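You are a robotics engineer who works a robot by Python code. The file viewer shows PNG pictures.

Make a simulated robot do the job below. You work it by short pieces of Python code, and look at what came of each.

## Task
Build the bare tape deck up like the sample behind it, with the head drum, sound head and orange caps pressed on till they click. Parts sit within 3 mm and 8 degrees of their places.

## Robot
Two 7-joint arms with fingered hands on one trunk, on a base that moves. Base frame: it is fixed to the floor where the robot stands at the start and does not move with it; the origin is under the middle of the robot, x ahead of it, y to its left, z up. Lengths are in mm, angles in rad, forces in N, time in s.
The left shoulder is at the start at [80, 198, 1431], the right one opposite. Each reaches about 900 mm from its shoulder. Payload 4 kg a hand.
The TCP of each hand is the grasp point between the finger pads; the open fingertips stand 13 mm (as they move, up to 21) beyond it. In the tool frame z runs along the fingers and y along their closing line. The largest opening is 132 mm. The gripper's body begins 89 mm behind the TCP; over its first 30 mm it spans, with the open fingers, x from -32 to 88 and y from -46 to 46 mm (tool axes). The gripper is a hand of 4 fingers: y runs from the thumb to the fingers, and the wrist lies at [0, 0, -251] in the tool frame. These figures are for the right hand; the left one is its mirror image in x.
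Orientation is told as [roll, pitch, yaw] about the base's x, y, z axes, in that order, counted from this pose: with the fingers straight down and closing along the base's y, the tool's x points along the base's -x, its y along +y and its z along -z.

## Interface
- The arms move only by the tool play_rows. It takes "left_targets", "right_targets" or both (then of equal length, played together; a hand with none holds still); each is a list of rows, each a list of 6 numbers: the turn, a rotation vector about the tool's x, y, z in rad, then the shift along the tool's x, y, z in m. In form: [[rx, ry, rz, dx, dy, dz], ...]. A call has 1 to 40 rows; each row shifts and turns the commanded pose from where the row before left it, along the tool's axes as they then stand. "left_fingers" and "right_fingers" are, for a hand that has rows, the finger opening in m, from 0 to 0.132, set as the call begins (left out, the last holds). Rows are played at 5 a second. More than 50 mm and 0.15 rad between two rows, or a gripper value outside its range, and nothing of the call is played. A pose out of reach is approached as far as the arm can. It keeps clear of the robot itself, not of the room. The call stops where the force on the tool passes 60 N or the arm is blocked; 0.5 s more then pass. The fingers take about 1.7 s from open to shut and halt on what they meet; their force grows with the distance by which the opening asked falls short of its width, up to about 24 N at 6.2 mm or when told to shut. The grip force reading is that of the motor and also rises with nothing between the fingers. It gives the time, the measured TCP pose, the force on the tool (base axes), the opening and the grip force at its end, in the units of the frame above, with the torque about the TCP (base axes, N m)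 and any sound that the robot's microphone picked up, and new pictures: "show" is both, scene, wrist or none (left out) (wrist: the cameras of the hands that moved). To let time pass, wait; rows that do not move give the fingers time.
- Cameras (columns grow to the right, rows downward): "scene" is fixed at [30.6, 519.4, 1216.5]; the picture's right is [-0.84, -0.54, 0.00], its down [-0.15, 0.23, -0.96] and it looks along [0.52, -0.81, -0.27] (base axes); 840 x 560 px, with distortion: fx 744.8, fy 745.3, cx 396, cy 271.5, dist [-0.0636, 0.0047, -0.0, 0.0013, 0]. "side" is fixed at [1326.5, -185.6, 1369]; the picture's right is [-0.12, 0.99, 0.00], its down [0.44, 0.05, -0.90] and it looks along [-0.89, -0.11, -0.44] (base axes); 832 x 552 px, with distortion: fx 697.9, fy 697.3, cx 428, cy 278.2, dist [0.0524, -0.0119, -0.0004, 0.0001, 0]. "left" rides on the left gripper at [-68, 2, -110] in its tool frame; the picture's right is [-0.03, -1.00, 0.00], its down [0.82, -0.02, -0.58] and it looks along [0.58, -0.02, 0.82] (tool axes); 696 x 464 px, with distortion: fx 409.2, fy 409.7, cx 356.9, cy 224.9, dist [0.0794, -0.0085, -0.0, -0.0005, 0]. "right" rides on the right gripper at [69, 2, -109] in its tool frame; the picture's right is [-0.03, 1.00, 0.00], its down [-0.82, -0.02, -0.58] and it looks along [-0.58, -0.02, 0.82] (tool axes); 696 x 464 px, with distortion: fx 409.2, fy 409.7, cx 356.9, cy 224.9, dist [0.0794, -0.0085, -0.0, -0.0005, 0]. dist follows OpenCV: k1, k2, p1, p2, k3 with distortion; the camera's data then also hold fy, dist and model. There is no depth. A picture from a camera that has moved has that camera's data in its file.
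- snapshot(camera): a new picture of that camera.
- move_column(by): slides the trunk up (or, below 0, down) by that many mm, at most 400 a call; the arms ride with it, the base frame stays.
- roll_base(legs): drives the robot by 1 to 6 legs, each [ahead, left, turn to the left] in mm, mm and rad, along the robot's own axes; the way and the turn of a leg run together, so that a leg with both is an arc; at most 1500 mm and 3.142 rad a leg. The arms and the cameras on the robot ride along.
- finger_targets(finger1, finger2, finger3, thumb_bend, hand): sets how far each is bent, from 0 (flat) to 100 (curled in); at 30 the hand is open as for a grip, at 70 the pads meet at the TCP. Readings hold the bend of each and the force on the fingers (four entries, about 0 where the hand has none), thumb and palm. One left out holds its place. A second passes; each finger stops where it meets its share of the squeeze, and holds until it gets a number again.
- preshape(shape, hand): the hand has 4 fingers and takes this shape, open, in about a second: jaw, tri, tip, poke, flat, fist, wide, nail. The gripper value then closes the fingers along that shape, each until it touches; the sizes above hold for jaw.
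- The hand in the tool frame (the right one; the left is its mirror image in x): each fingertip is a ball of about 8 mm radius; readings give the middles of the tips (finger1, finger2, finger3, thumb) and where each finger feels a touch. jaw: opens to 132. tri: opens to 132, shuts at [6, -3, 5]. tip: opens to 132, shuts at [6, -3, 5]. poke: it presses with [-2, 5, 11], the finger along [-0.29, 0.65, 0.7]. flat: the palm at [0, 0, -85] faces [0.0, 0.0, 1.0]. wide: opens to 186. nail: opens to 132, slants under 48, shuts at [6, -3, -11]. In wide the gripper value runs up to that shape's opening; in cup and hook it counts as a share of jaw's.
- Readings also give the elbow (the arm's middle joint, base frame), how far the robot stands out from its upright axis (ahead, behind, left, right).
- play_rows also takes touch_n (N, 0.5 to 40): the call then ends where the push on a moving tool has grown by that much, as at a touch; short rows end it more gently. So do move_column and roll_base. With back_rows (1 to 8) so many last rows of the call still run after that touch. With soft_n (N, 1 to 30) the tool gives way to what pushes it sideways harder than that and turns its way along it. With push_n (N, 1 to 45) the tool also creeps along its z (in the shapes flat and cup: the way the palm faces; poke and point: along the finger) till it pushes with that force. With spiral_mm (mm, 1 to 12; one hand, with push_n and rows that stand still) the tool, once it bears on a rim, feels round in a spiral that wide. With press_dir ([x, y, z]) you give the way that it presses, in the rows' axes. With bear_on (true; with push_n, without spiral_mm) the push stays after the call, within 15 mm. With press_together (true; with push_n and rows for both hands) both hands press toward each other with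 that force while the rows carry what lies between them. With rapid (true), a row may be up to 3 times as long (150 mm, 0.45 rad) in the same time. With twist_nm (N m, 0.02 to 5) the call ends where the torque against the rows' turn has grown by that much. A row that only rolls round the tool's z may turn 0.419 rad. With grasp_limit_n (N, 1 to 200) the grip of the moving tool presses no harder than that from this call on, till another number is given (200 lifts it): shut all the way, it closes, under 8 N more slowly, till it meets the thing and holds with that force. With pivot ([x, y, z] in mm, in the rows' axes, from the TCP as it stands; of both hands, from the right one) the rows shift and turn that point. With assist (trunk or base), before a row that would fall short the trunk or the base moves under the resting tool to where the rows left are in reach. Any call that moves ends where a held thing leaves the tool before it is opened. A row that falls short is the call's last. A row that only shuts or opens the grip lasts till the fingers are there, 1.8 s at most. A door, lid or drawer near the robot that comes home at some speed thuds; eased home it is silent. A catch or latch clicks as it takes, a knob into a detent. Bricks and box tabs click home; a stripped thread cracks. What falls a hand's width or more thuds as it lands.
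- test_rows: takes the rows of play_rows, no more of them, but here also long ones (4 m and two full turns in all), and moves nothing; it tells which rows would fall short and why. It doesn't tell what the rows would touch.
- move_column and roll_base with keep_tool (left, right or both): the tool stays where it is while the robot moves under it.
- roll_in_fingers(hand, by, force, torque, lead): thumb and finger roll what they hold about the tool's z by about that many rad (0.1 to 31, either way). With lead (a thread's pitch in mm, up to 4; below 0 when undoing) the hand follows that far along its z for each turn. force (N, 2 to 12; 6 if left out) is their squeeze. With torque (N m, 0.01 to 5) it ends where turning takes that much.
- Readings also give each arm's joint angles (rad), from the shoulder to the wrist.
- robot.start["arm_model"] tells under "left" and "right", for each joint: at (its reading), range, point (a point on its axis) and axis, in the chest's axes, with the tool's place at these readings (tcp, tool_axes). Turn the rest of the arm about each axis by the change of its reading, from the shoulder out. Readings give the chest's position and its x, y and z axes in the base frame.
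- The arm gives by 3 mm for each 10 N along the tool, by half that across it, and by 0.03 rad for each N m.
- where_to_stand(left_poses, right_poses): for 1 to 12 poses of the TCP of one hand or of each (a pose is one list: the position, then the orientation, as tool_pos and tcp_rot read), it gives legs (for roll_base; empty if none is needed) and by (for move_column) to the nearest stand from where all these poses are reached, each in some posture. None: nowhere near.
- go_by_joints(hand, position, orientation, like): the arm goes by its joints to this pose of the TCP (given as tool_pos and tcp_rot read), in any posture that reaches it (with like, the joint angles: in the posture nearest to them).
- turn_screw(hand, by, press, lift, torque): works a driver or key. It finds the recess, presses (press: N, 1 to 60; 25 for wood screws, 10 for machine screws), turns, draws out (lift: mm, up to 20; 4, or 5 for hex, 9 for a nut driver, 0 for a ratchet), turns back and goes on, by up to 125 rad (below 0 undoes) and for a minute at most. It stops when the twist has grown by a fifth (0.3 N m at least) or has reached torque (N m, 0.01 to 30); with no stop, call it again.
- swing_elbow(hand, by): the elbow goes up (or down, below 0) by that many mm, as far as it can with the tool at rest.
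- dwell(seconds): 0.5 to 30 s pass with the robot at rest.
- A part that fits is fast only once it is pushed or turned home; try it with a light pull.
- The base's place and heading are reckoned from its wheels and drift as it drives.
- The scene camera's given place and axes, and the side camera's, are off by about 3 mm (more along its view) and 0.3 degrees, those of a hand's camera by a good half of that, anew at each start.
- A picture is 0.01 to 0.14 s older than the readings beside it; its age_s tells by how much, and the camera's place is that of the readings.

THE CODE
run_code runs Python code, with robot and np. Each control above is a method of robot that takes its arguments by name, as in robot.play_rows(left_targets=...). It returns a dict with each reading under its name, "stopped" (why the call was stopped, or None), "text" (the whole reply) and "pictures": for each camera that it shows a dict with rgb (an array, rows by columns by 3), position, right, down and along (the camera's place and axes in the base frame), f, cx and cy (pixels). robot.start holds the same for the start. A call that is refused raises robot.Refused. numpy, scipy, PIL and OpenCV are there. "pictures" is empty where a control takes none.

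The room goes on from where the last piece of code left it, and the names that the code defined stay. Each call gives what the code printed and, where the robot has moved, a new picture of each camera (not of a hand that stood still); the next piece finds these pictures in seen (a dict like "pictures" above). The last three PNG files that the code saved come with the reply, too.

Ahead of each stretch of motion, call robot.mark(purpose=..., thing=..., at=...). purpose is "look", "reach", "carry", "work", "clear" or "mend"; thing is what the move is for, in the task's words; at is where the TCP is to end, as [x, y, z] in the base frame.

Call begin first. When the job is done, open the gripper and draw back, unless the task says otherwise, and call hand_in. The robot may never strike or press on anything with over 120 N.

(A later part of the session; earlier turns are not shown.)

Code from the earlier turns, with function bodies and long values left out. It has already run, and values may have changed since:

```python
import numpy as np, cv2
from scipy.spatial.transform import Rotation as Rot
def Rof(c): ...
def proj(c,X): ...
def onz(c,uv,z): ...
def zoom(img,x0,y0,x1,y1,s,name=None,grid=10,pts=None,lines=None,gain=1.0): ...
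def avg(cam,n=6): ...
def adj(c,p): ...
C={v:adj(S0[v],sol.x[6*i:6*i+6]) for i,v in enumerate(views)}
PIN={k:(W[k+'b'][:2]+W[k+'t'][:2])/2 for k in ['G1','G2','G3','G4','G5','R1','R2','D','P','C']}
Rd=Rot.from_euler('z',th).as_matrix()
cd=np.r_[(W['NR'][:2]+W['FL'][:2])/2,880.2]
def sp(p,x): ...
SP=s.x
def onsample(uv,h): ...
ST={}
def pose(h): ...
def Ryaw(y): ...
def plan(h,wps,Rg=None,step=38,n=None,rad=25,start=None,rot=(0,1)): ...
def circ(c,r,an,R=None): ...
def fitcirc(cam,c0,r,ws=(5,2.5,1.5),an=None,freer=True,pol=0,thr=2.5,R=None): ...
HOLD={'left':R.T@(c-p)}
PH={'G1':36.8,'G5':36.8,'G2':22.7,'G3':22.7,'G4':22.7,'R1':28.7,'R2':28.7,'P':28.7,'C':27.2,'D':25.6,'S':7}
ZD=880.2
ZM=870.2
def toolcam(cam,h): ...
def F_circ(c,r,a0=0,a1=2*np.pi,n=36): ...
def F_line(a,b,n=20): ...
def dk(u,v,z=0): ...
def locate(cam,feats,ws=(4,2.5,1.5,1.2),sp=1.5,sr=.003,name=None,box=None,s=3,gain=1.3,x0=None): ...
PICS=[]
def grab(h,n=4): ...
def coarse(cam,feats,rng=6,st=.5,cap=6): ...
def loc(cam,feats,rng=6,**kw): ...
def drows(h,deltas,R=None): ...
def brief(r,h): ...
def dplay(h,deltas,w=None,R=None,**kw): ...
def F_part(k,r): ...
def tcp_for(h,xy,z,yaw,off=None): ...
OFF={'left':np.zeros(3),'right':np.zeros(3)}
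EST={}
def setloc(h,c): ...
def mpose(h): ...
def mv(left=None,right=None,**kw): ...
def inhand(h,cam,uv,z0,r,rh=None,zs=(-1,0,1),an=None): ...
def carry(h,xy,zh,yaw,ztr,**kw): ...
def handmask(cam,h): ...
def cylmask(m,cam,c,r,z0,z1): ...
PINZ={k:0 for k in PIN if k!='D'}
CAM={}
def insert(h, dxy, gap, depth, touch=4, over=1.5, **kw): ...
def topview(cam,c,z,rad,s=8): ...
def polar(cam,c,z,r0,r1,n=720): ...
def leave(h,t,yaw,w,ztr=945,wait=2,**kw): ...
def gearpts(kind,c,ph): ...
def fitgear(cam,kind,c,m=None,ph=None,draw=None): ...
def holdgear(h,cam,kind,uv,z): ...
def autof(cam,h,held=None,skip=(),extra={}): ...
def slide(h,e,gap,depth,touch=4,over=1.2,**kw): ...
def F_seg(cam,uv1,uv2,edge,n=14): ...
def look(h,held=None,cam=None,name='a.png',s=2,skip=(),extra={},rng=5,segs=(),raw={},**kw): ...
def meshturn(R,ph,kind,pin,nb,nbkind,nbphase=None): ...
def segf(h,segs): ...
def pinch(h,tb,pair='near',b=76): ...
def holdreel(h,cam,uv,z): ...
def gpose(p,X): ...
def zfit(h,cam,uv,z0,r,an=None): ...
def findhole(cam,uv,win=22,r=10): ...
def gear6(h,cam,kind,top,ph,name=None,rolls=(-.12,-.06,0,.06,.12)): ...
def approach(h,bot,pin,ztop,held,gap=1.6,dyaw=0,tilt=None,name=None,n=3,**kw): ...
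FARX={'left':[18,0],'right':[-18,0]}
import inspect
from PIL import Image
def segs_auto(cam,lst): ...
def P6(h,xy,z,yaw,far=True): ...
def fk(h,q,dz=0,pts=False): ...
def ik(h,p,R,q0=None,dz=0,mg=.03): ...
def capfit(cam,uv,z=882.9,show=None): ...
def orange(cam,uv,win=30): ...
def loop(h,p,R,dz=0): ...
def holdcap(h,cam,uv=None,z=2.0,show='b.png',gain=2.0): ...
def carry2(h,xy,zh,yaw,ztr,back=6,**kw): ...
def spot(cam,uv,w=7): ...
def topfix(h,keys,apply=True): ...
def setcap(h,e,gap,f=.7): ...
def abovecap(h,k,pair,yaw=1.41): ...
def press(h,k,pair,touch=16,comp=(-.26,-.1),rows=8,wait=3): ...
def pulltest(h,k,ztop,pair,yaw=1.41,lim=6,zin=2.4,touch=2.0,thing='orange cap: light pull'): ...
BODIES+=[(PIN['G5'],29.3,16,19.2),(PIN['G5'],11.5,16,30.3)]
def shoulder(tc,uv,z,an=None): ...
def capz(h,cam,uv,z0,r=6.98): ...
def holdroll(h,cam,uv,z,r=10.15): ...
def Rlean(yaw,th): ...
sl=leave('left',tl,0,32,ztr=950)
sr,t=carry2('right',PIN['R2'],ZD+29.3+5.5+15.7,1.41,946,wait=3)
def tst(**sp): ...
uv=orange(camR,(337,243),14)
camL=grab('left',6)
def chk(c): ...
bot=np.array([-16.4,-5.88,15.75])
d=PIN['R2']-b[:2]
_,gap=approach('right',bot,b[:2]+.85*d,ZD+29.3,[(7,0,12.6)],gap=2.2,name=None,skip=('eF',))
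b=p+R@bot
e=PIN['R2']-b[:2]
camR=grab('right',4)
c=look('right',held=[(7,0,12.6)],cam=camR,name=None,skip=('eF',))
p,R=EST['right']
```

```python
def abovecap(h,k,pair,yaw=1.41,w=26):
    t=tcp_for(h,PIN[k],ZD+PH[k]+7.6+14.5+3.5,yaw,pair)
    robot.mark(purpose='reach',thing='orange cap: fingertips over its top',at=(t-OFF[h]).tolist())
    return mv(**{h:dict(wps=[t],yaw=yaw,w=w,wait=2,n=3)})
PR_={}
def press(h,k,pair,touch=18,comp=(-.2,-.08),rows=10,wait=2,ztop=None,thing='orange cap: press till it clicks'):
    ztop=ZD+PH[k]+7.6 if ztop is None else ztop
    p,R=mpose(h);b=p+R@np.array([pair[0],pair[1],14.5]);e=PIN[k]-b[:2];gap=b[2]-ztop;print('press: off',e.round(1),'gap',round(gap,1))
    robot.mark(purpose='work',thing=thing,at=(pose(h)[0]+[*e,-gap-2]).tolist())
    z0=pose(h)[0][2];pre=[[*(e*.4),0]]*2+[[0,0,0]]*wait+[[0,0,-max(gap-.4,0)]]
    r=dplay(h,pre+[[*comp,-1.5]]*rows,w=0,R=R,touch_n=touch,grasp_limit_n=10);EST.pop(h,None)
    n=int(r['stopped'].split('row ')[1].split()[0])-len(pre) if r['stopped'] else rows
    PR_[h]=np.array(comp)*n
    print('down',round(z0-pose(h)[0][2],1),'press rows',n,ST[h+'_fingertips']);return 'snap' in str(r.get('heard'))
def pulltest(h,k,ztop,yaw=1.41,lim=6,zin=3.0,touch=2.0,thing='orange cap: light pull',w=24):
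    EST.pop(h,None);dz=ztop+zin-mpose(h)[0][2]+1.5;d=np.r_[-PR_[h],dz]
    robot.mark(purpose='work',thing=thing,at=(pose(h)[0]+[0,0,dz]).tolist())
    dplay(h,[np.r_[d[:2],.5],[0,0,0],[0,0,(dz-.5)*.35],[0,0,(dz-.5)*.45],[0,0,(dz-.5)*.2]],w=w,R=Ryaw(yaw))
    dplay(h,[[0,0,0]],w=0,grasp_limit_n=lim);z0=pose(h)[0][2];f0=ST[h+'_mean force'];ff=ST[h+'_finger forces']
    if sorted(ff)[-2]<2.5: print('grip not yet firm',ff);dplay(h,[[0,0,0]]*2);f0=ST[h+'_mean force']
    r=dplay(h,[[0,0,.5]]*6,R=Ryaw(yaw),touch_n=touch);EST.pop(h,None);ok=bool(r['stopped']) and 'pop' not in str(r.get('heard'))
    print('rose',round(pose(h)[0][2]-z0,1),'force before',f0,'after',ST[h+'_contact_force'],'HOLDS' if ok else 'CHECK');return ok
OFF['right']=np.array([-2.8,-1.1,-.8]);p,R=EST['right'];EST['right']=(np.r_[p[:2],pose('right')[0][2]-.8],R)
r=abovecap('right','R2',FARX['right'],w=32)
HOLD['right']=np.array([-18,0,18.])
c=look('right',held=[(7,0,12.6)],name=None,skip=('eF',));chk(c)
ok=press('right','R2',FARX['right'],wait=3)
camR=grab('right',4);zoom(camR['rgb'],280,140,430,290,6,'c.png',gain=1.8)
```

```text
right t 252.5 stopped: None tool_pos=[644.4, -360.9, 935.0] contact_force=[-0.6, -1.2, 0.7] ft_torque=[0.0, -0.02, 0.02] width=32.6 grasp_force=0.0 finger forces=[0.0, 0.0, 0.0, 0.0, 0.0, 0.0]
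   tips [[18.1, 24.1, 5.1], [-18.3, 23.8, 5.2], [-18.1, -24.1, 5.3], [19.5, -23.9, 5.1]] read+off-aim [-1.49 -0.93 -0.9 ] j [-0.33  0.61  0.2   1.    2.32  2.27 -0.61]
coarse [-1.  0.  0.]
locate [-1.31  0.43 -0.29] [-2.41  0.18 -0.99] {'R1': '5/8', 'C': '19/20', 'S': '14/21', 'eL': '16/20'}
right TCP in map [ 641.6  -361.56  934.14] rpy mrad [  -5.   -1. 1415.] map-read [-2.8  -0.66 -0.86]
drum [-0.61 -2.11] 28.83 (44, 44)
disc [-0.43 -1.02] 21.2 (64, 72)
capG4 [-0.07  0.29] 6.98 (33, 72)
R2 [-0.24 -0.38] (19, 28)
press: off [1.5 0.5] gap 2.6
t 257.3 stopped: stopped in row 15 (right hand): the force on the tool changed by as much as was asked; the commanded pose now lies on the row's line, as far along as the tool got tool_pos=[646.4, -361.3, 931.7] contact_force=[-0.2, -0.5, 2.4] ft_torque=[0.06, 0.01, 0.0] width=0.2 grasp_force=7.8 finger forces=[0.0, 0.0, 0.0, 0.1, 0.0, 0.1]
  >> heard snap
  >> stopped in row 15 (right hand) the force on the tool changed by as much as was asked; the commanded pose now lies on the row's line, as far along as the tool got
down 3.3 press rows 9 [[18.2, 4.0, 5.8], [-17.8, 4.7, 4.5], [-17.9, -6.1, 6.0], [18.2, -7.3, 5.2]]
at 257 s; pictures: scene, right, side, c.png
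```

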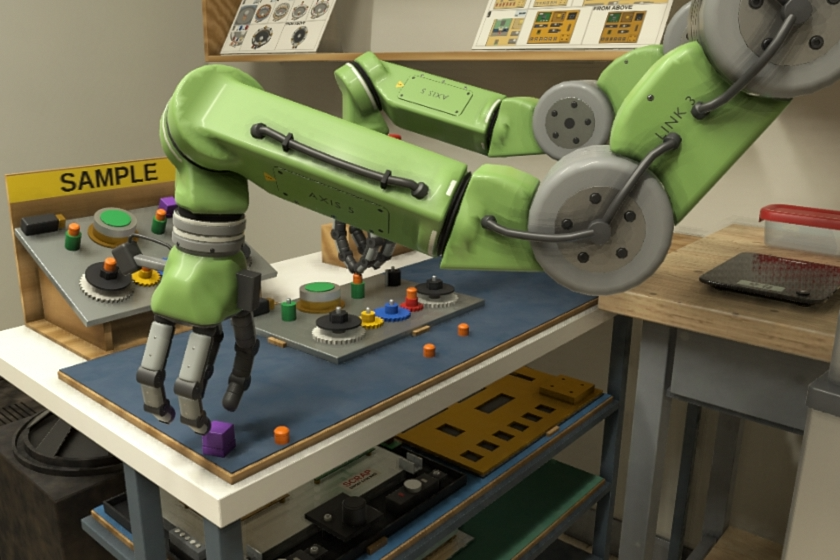

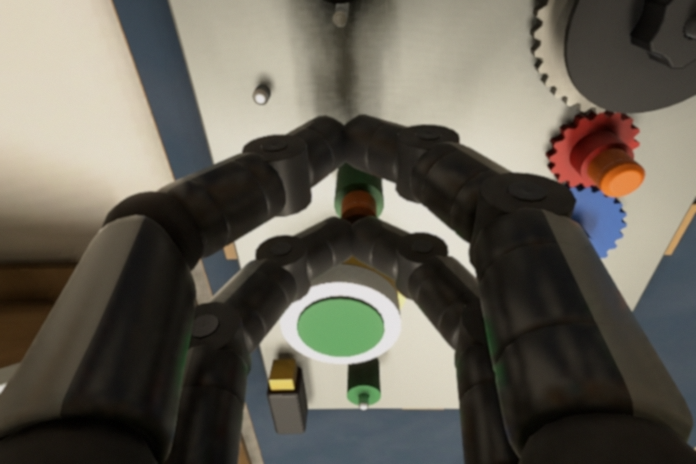

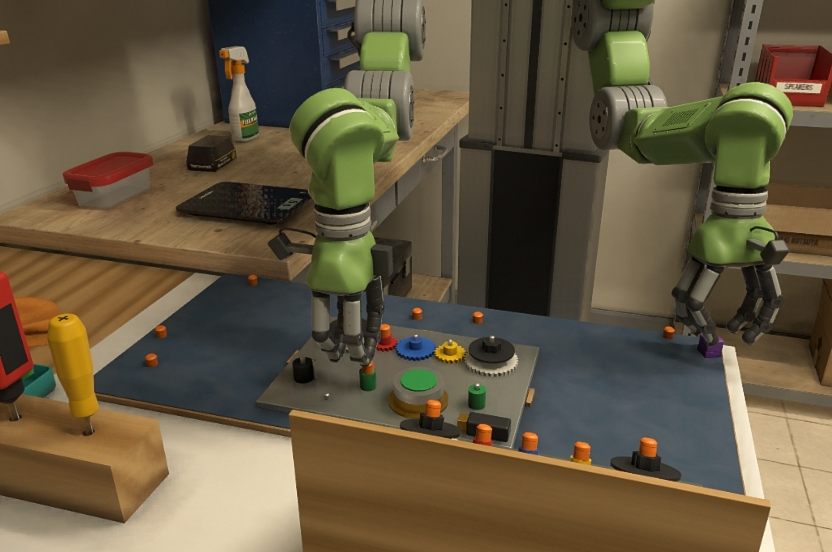

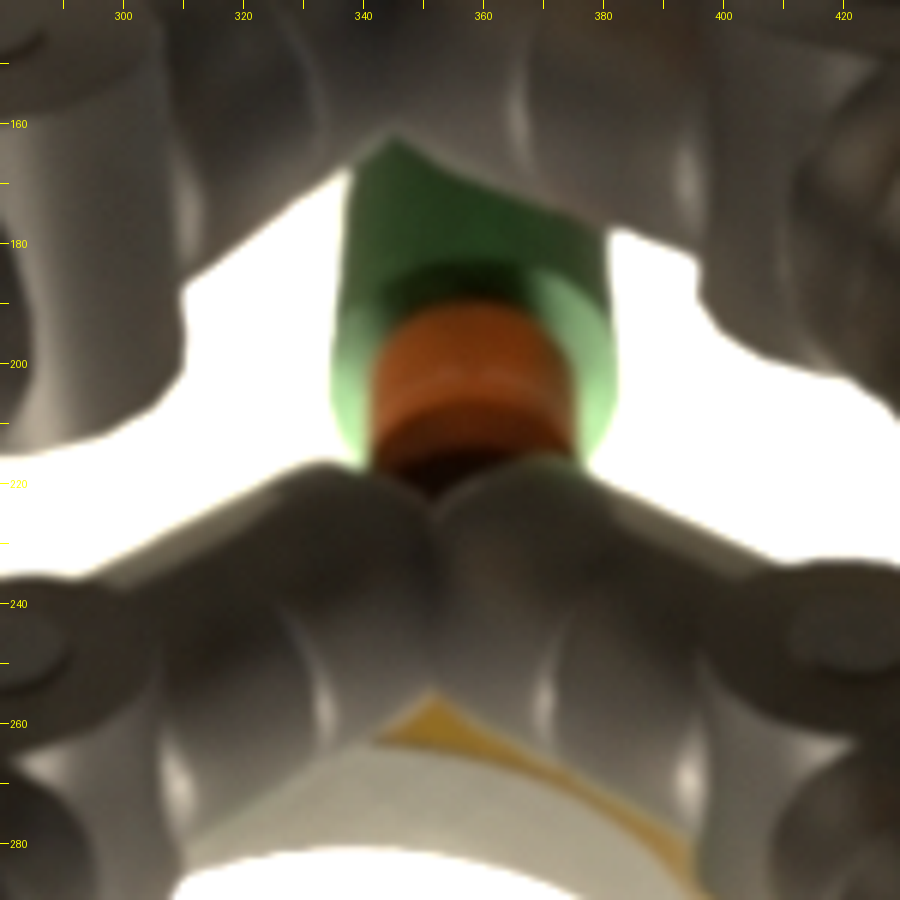

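```python
ok=pulltest('right','R2',ZD+35,zin=3.3)
camR=grab('right',4);holdcap('right',camR,uv=orange(camR,(353,245),16),z=3.2,show='c.png',gain=1.5)
```

```text
t 258.6 stopped: None tool_pos=[648.5, -359.8, 919.2] contact_force=[-0.5, 1.0, -0.3] ft_torque=[0.01, -0.02, -0.01] width=24.0 grasp_force=0.0 finger forces=[0.1, 0.0, 0.0, 0.1, 0.0, 0.1]
t 260.1 stopped: None tool_pos=[648.3, -359.5, 919.2] contact_force=[-0.4, 0.3, -0.3] ft_torque=[0.02, 0.04, -0.02] width=3.1 grasp_force=6.0 finger forces=[0.1, 4.9, 5.1, 0.1, 0.1, 0.0]
  >> right_mean force [-0.13, 0.22, -0.1]
  >> right_touch [None, [-17.4, 9.1, 4.6], [-17.1, -5.4, 3.9], None]
t 261.7 stopped: stopped in row 5 (right hand): the force on the tool changed by as much as was asked; the commanded pose now lies on the row's line, as far along as the tool got tool_pos=[648.8, -359.5, 919.6] contact_force=[-1.3, 0.8, -1.0] ft_torque=[0.0, 0.01, 0.03] width=2.9 grasp_force=6.3 finger forces=[0.1, 5.8, 4.7, 0.0, 0.1, 0.0]
  >> right_touch [None, [-16.5, 9.1, 5.1], [-16.4, -4.5, 5.4], None]
  >> stopped in row 5 (right hand) the force on the tool changed by as much as was asked; the commanded pose now lies on the row's line, as far along as the tool got
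rose 0.4 force before [-0.13, 0.22, -0.1] after [-1.3, 0.8, -1.0] HOLDS
top [-17.41   2.03   3.2 ] 5.08 43 base [-16.76   2.02  15.75] 30 lean deg [ 3. -0.]
at 262 s; pictures: scene, right, side, c.png
```

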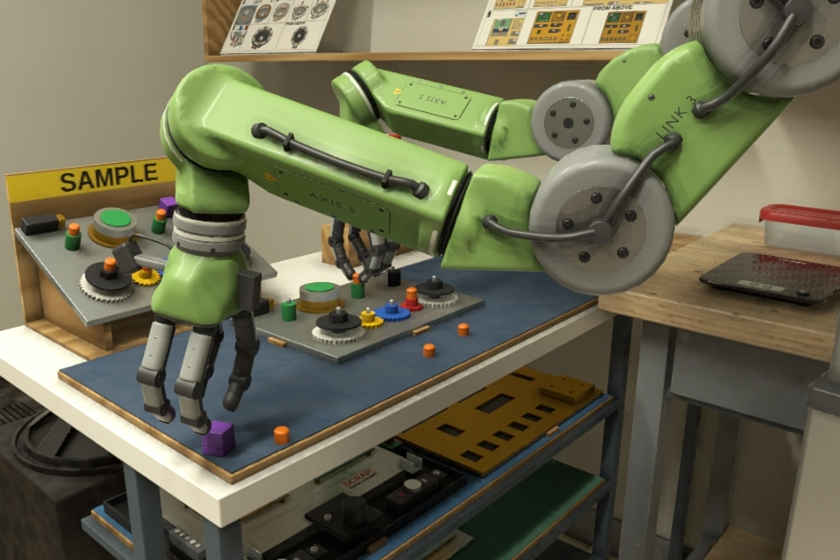

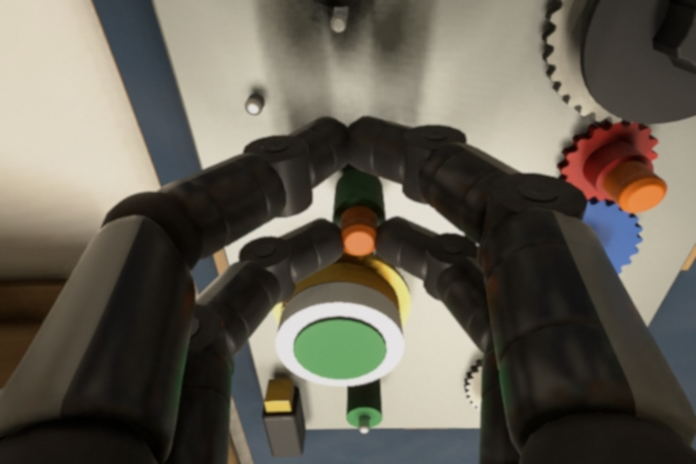

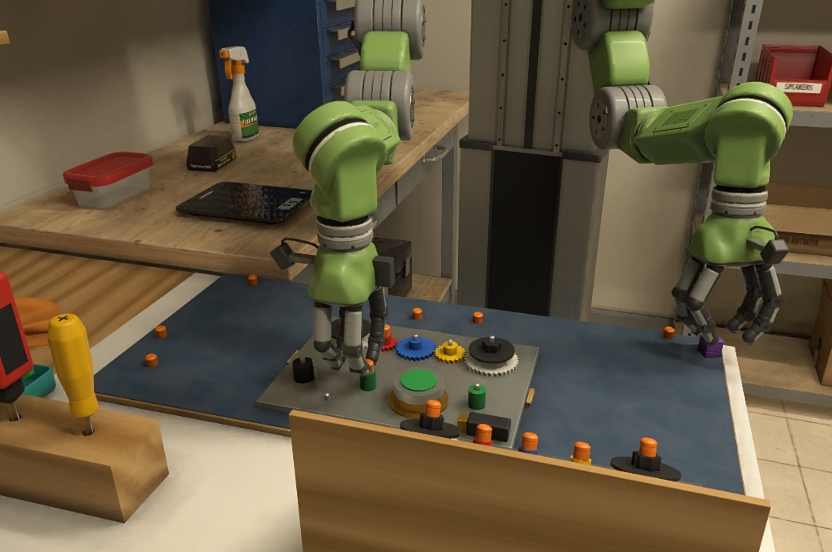

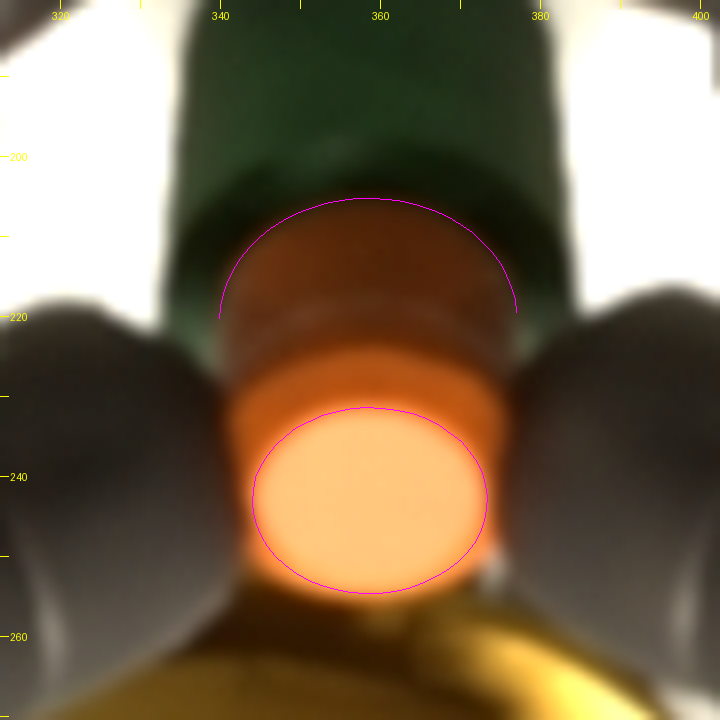

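```python
PINZ.pop('R2');BODIES.append((PIN['R2'],7,22,35))
EST.pop('left',None);camL=grab('left',6);cL=adj(camL,np.r_[OFF['left'],0,0,0])
top=np.array([onz(cL,uv,894.1) for uv in[(333.3,189),(391,189),(388.7,238.7),(333.6,238.2)]]);print(top,top.mean(0))
for i in range(4):d=top[(i+1)%4]-top[i];print(np.linalg.norm(d).round(2),np.degrees(np.arctan2(d[1],d[0])).round(1))
ft=np.array([onz(cL,uv,ZM) for uv in[(335.7,167.6),(388,168.2)]]);print('foot front',ft)
cen=top.mean(0);a=np.radians(15);Rb=np.array([[np.cos(a),-np.sin(a),0],[np.sin(a),np.cos(a),0],[0,0,1]])
print((top-cen)@Rb,(ft-cen)@Rb)
def boxl(cam,cen,R,hx,hy,z0,z1):
    cs=np.array([[hx,hy],[-hx,hy],[-hx,-hy],[hx,-hy],[hx,hy]]);L=[]
    for z in(z0,z1):L.append(proj(cam,np.array([cen+R@np.r_[c_,z] for c_ in cs])))
    for c_ in cs[:4]:L.append(proj(cam,np.array([cen+R@np.r_[c_,z] for z in(z0,z1)])))
    return L
zoom(camL['rgb'],320,155,405,250,10,'a.png',gain=1.3,lines=boxl(cL,np.r_[cen[:2],ZM],Rb,10.75,10.75,0,23.9))
sc=avg('scene',24);zoom(sc['rgb'],150,190,190,226,26,'b.png',gain=1.5)
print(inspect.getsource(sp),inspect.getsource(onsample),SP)
```

```text
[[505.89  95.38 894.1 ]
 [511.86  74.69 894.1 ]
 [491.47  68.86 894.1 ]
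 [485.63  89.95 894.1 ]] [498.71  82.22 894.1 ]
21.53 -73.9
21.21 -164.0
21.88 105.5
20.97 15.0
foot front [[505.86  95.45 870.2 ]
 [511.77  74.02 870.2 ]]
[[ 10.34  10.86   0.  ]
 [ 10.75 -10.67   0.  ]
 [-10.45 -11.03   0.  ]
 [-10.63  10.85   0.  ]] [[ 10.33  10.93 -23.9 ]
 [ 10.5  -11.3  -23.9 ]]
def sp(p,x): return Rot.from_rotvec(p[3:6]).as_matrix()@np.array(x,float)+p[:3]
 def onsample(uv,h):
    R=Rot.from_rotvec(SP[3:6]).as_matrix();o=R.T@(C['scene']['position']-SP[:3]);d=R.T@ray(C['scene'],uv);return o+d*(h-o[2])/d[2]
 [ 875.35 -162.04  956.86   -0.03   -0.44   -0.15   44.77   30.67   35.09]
at 262 s; pictures: a.png, b.png
```

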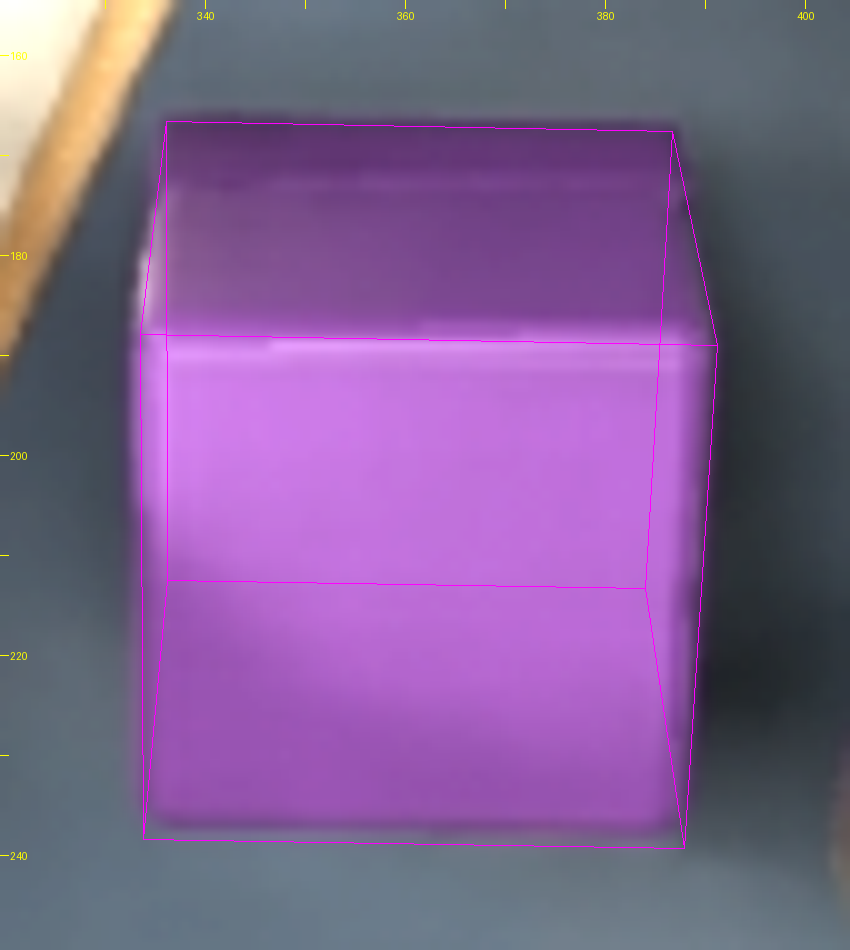

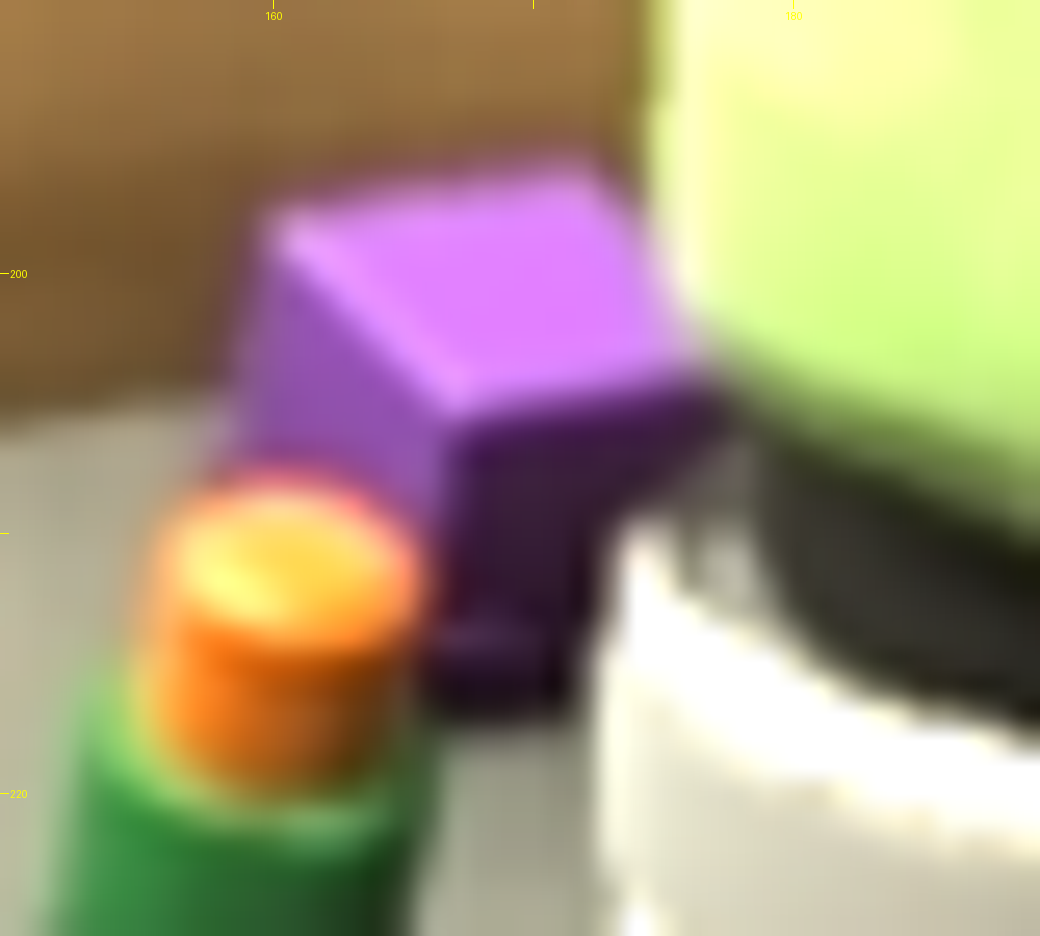

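```python
P0=robot.start['pictures'];print(P0.keys())
ims=[]
for nm in P0:
    cam=C[nm] if nm in C else P0[nm];uv=proj(cam,np.r_[499.5,83.5,882])[0];print(nm,uv)
for i,x in enumerate(PICS):
    if x[0]=='left':
        Xc=(np.r_[499.5,83.5,882]-x[2]['position'])@Rof(x[2]).T;uv=proj(x[2],np.r_[499.5,83.5,882])[0]
        if Xc[2]>20 and 10<uv[0]<686 and 10<uv[1]<454 and abs(Xc[0]/Xc[2])<1: print(i,x[1],uv.round(),Xc.round(),x[2]['position'].round())
def crop(img,uv,w,s,gain=1.3):
    u,v=np.round(uv).astype(int);return zoom(img,max(u-w,0),max(v-w,0),u+w,v+w,s,gain=gain)
a=crop(P0['scene']['rgb'],proj(C['scene'],np.r_[499.5,83.5,882])[0],26,13);b=crop(P0['side']['rgb'],proj(C['side'],np.r_[499.5,83.5,882])[0],19,18)
o=Image.new('RGB',(1370,690));o.paste(a,(0,0));o.paste(b,(685,0));o.save('a.png')
crop(P0['scene']['rgb'],(168,207),18,24,gain=1.8).save('b.png')
```

```text
dict_keys(['scene', 'right', 'left', 'side'])
scene [218.54 438.38]
right [976.03 372.99]
left [101.46 201.97]
side [709.78 344.96]
110 248.0 [353. 207.] [ -2.  -7. 169.] [ 567.  102. 1035.]
116 261.7 [353. 206.] [ -2.  -8. 169.] [ 567.  102. 1036.]
at 262 s; pictures: a.png, b.png
```

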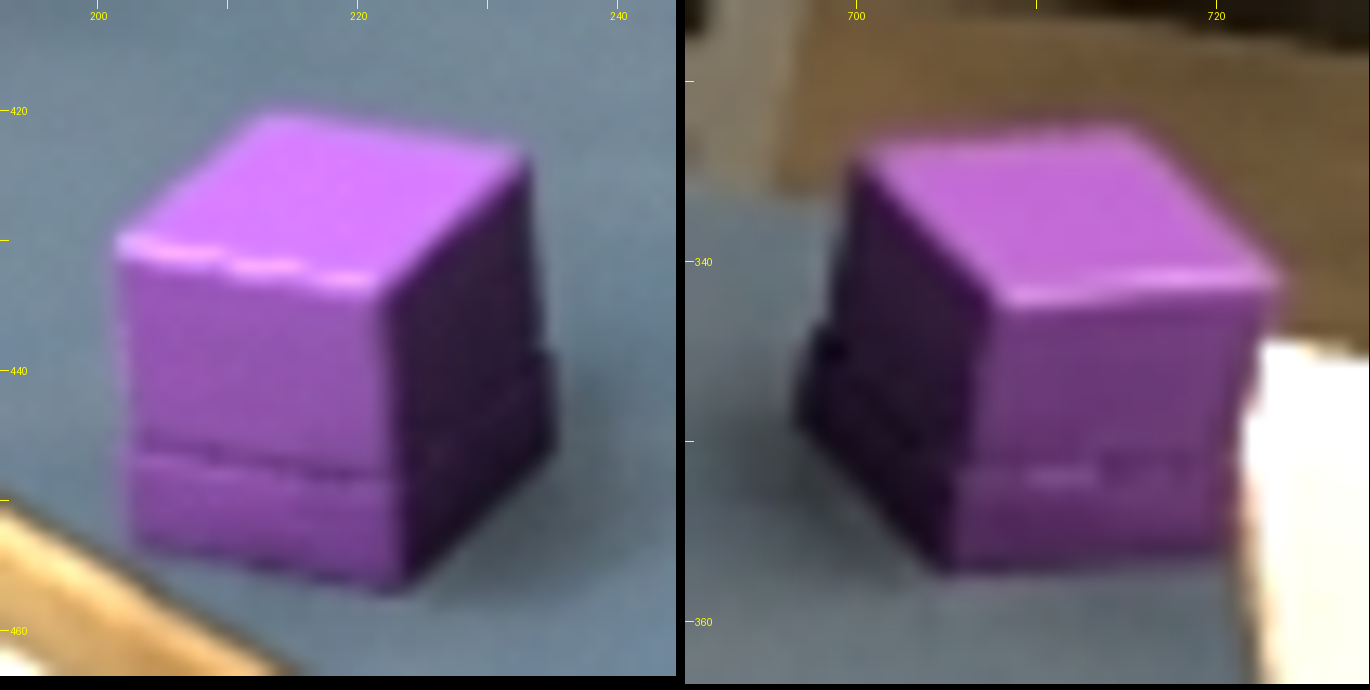

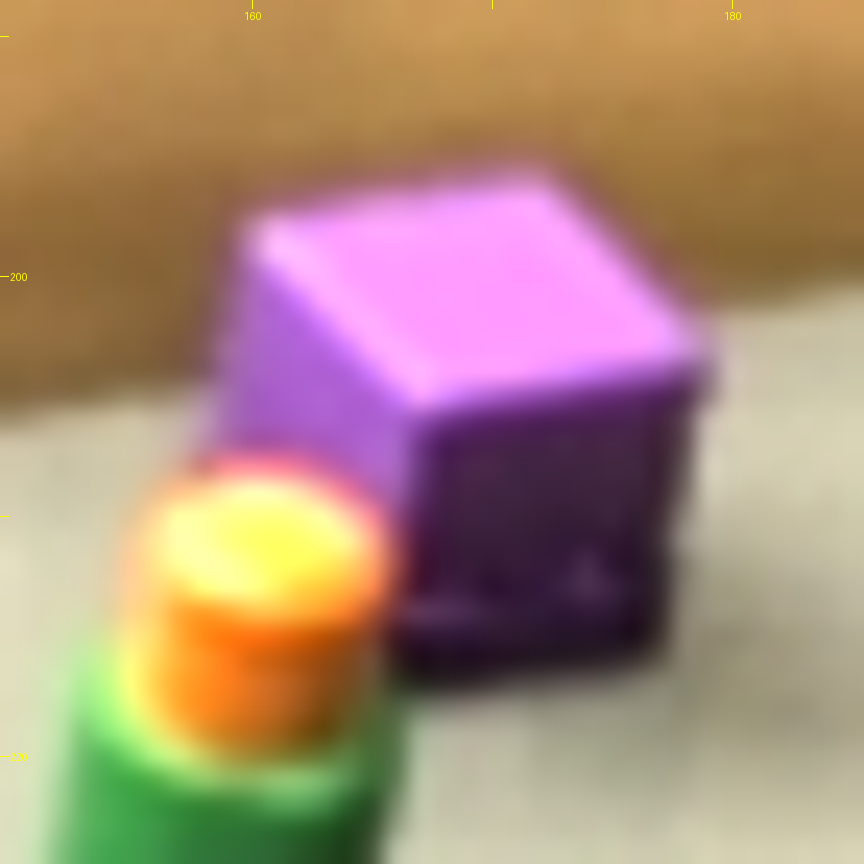

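```python
def avgf(cam,n):
    return np.mean([robot.snapshot(camera=cam)['pictures'][cam]['rgb'].astype(float) for i in range(n)],0)
scf=avgf('scene',30);sdf=avgf('side',30)
def gam(f,g=.45): return (255*(f/255)**g).clip(0,255).astype(np.uint8)
a=crop(gam(scf),(218,438),24,14,gain=1);b=crop(gam(sdf),(710,345),18,18,gain=1)
o=Image.new('RGB',(1330,680));o.paste(a,(0,0));o.paste(b,(675,0));o.save('a.png')
crop(gam(P0['scene']['rgb'].astype(float)),(168,207),15,28,gain=1).save('b.png')
np.set_printoptions(linewidth=200)
print(P0['scene']['rgb'][204:219,164:180,2])
```

```text
[[123 143 170 183 175 172 169 165 155 147 136 124 112 100  80  79]
 [117 121 139 158 145 128 116 106  97  87  76  69  62  53  47  72]
 [114 116 116 104  84  71  62  57  52  49  47  45  44  37  48  93]
 [110 116 110  78  52  46  43  41  40  41  38  39  37  31  46  97]
 [ 98 109 105  70  45  42  40  37  37  36  36  36  35  29  50 100]
 [ 86  91  91  61  41  38  36  37  34  34  34  34  32  29  54  96]
 [ 92  84  70  48  37  35  35  33  32  31  31  33  28  31  64  89]
 [ 84  76  54  36  33  32  32  32  30  30  30  28  25  34  72  85]
 [ 55  57  43  28  30  31  29  31  31  33  41  28  23  28  58  76]
 [ 37  43  33  28  36  34  27  29  32  37  43  35  25  27  59  71]
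 [ 24  27  34  47  47  42  34  30  31  29  31  28  19  26  61  70]
 [ 11  23  20  27  30  29  27  26  24  23  22  20  15  28  61  63]
 [ 16  29  17  14  18  18  19  19  20  21  22  25  29  41  60  62]
 [ 18  28  21  19  23  26  32  39  41  46  48  50  57  62  62  63]
 [ 19  28  35  52  60  64  69  70  66  69  71  71  69  69  64  66]]
at 262 s; pictures: a.png, b.png
```

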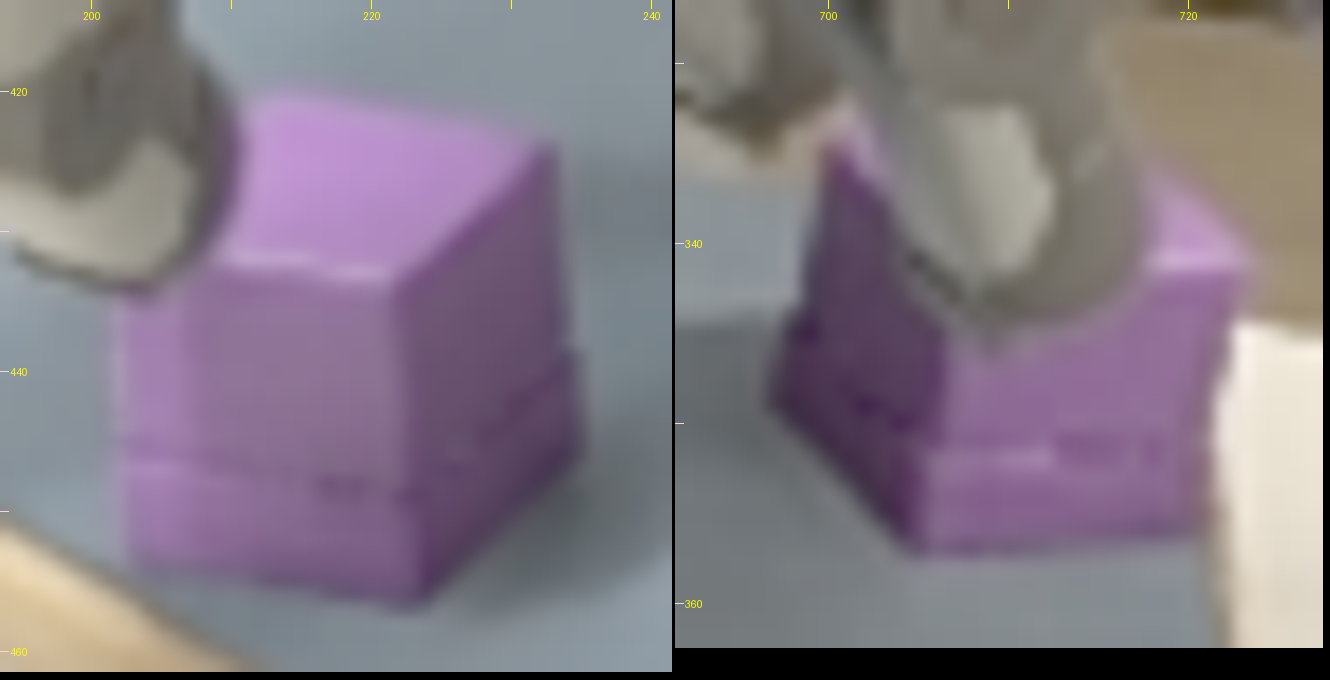

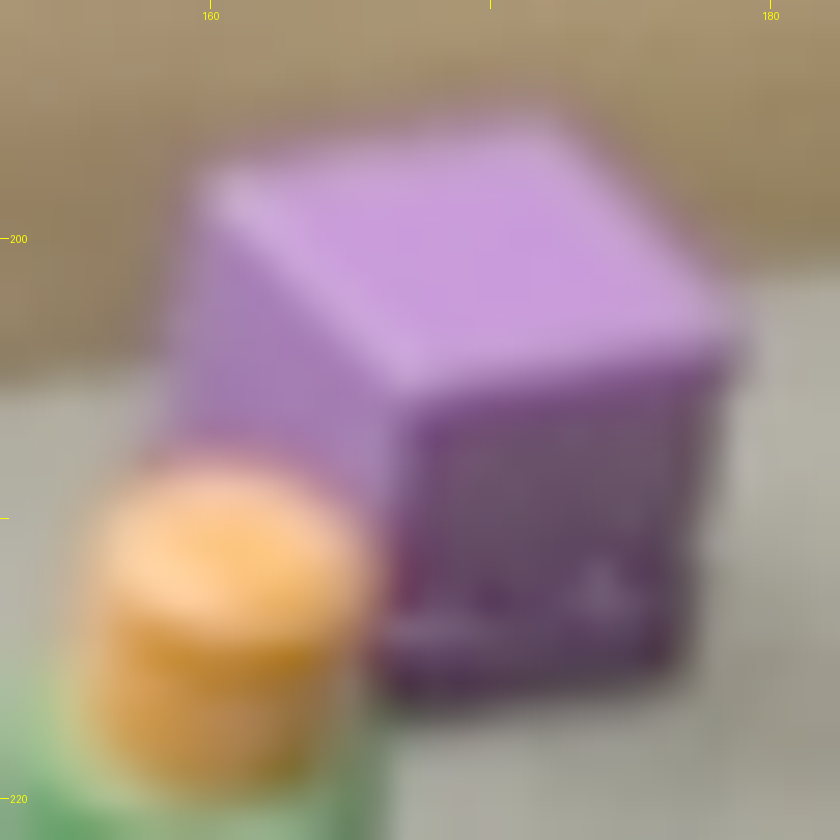

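```python
Sd=(Rd.T@(np.r_[PIN['S'],ZD]-cd));print('S in deck',Sd)
HS=sp(SP,[Sd[0],Sd[1],12]);print('sample head',HS,[sp(SP,[u,v,z]).round() for u,v,z in((-51.5,-96,45),(47,-116,35),(43,-34,35),(-105,-150,0))])
Rk=Rlean(.27,np.radians(32));print(Rk[:,2],Rk[:,0])
tk=np.array([795,-283,1052.])
print(ik('right',tk-OFF['right'],Rk,q0=[-.3,.6,.3,1,2.3,2,.3]))
tcR=toolcam(camR,'right');print('px',proj(tcR,Rk.T@(HS-tk)),'dist',np.linalg.norm(Rk.T@(HS-tk)-tcR['position']))
EST.pop('right',None);p,R=mpose('right')
sk=dict(wps=[np.r_[p[:2],965],tk],R=Rk,w=50,wait=2,rot=(.12,1),rad=30)
ok=tst(right=sk)
```

```text
S in deck [ 79.08 -72.27   0.  ]
sample head [ 929.64 -243.72 1001.6 ] [array([ 795., -247.,  975.]), array([ 884., -281., 1009.]), array([ 894., -199., 1007.]), array([ 758., -295.,  912.])]
[-0.51 -0.14 -0.85] [-0.82 -0.23  0.53]
(array([-0.45,  1.47, -0.21,  0.33,  2.26,  2.27,  0.63]), np.float64(159.4978170201135))
px [[365.62 522.15]] dist 228.57712080704354
16 right hand would fall short: row 8, 9, 10, 11, 12, 13, 14, 15 (row 8: the arm is stretched; short by 4.0 mm and 0.017 rad; no clear posture reaches the last pose from here; with assist the robot looks for a place from which the rows are in reach)
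at 262 s; pictures: scene, side
```

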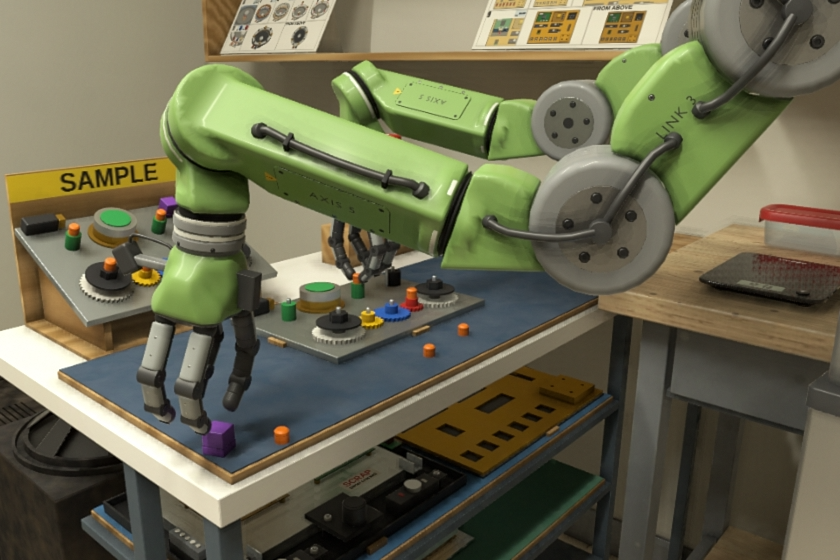

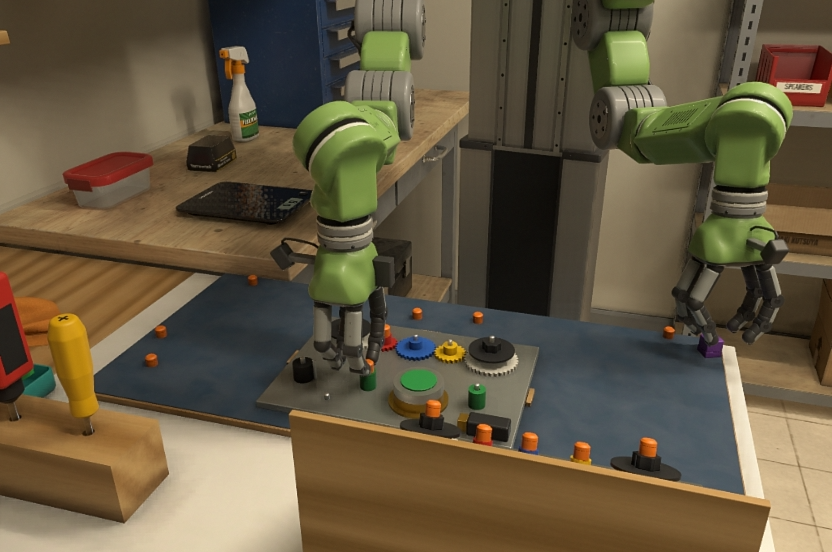

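```python
Rk=Rlean(.27,-np.radians(32));print(Rk[:,2],Rk[:,0])
tk=np.array([795,-272,1056.])
print(ik('right',tk-OFF['right'],Rk,q0=[-.3,.6,.3,1,2.3,2,.3]))
print('px',proj(tcR,Rk.T@(HS-tk)),'dist',np.linalg.norm(Rk.T@(HS-tk)-tcR['position']))
sk=dict(wps=[np.r_[p[:2],985],np.r_[tk[:2]*.6+p[:2]*.4,1045],tk],R=Rk,w=50,wait=2,rot=(.12,1),rad=40)
rows,_=plan('right',sk['wps'],Rk,38,None,40,start=mpose('right'),rot=sk['rot'])
pp,RR=mpose('right');Rs=Rot.from_rotvec(SP[3:6]).as_matrix()
for x in rows:
    pp=pp+RR@np.array(x[3:])*1000;RR=RR@Rot.from_rotvec(x[:3]).as_matrix()
    tips=np.array([pp+RR@[sx*18,sy*40,14] for sx in(-1,1) for sy in(-1,1)]);q=(tips-SP[:3])@Rs;print(pp.round(),'over sample u,h',q[:,0].max().round(),q[:,2].min().round())
ok=tst(right=sk)
```

```text
[ 0.51  0.14 -0.85] [-0.82 -0.23 -0.53]
(array([-0.42,  0.82,  0.18,  0.93,  2.72,  1.64,  0.96]), np.float64(0.0005791786267885168))
px [[344.78 220.3 ]] dist 276.72245866724666
[ 646. -360.  923.] over sample u,h -161.0 23.0
[ 646. -360.  935.] over sample u,h -156.0 34.0
[ 646. -360.  953.] over sample u,h -147.0 51.0
[ 651. -357.  974.] over sample u,h -132.0 69.0
[ 662. -351.  993.] over sample u,h -113.0 83.0
[ 678. -341. 1006.] over sample u,h -93.0 90.0
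[ 694. -332. 1018.] over sample u,h -73.0 94.0
[ 711. -321. 1029.] over sample u,h -54.0 99.0
[ 729. -311. 1038.] over sample u,h -36.0 101.0
[ 747. -300. 1046.] over sample u,h -19.0 101.0
[ 766. -289. 1051.] over sample u,h -4.0 99.0
[ 781. -280. 1053.] over sample u,h 8.0 96.0
[ 791. -274. 1055.] over sample u,h 16.0 94.0
[ 795. -272. 1056.] over sample u,h 19.0 93.0
16 every row is in reach
at 262 s; pictures: scene, side
```

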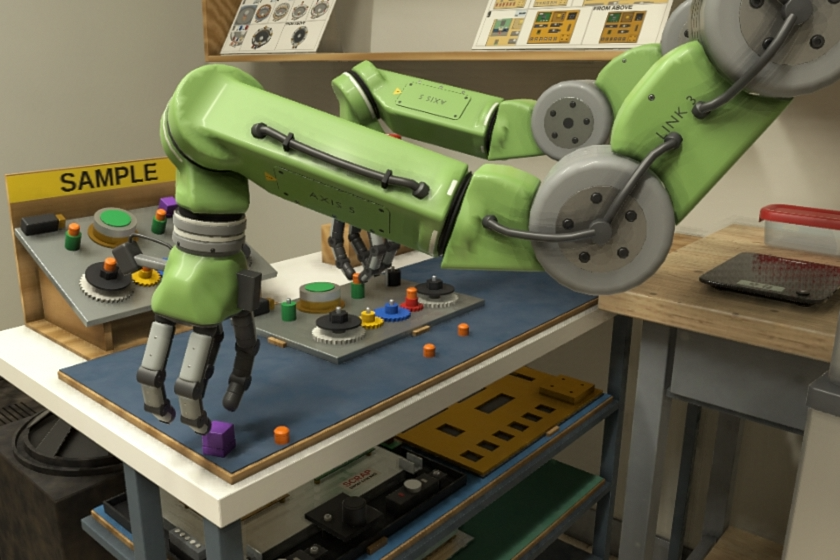

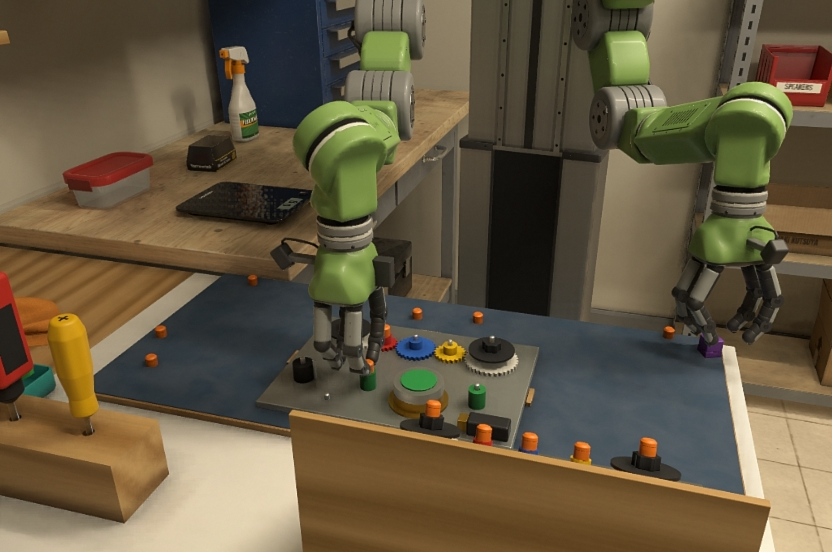

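```python
tk=np.array([808,-268,1055.]);sk['wps']=[np.r_[p[:2],985],np.r_[tk[:2]*.6+p[:2]*.4,1045],tk]
robot.mark(purpose='look',thing="which way the sample's sound head faces",at=(tk-OFF['right']).tolist())
r=mv(right=sk)
camS=grab('right',16);cS=adj(camS,np.r_[OFF['right'],0,0,0]);uv=proj(cS,HS)[0];print(uv)
crop(gam(camS['rgb'].astype(float),.7),uv,40,12,gain=1).save('a.png')
```

```text
right t 266.0 stopped: None tool_pos=[810.2, -266.7, 1057.5] contact_force=[-0.6, -0.6, 0.1] ft_torque=[0.02, 0.0, 0.02] width=49.4 grasp_force=0.1 finger forces=[0.0, 0.0, 0.1, 0.0, 0.0, 0.0]
   tips [[18.0, 33.2, 4.8], [-18.3, 33.1, 5.1], [-17.6, -32.7, 4.7], [18.0, -33.0, 6.6]] read+off-aim [-0.6   0.64  1.64] j [-0.43  0.94  0.01  0.95  2.73  1.61  0.98]
[344.01 211.16]
at 266 s; pictures: scene, right, side, a.png
```

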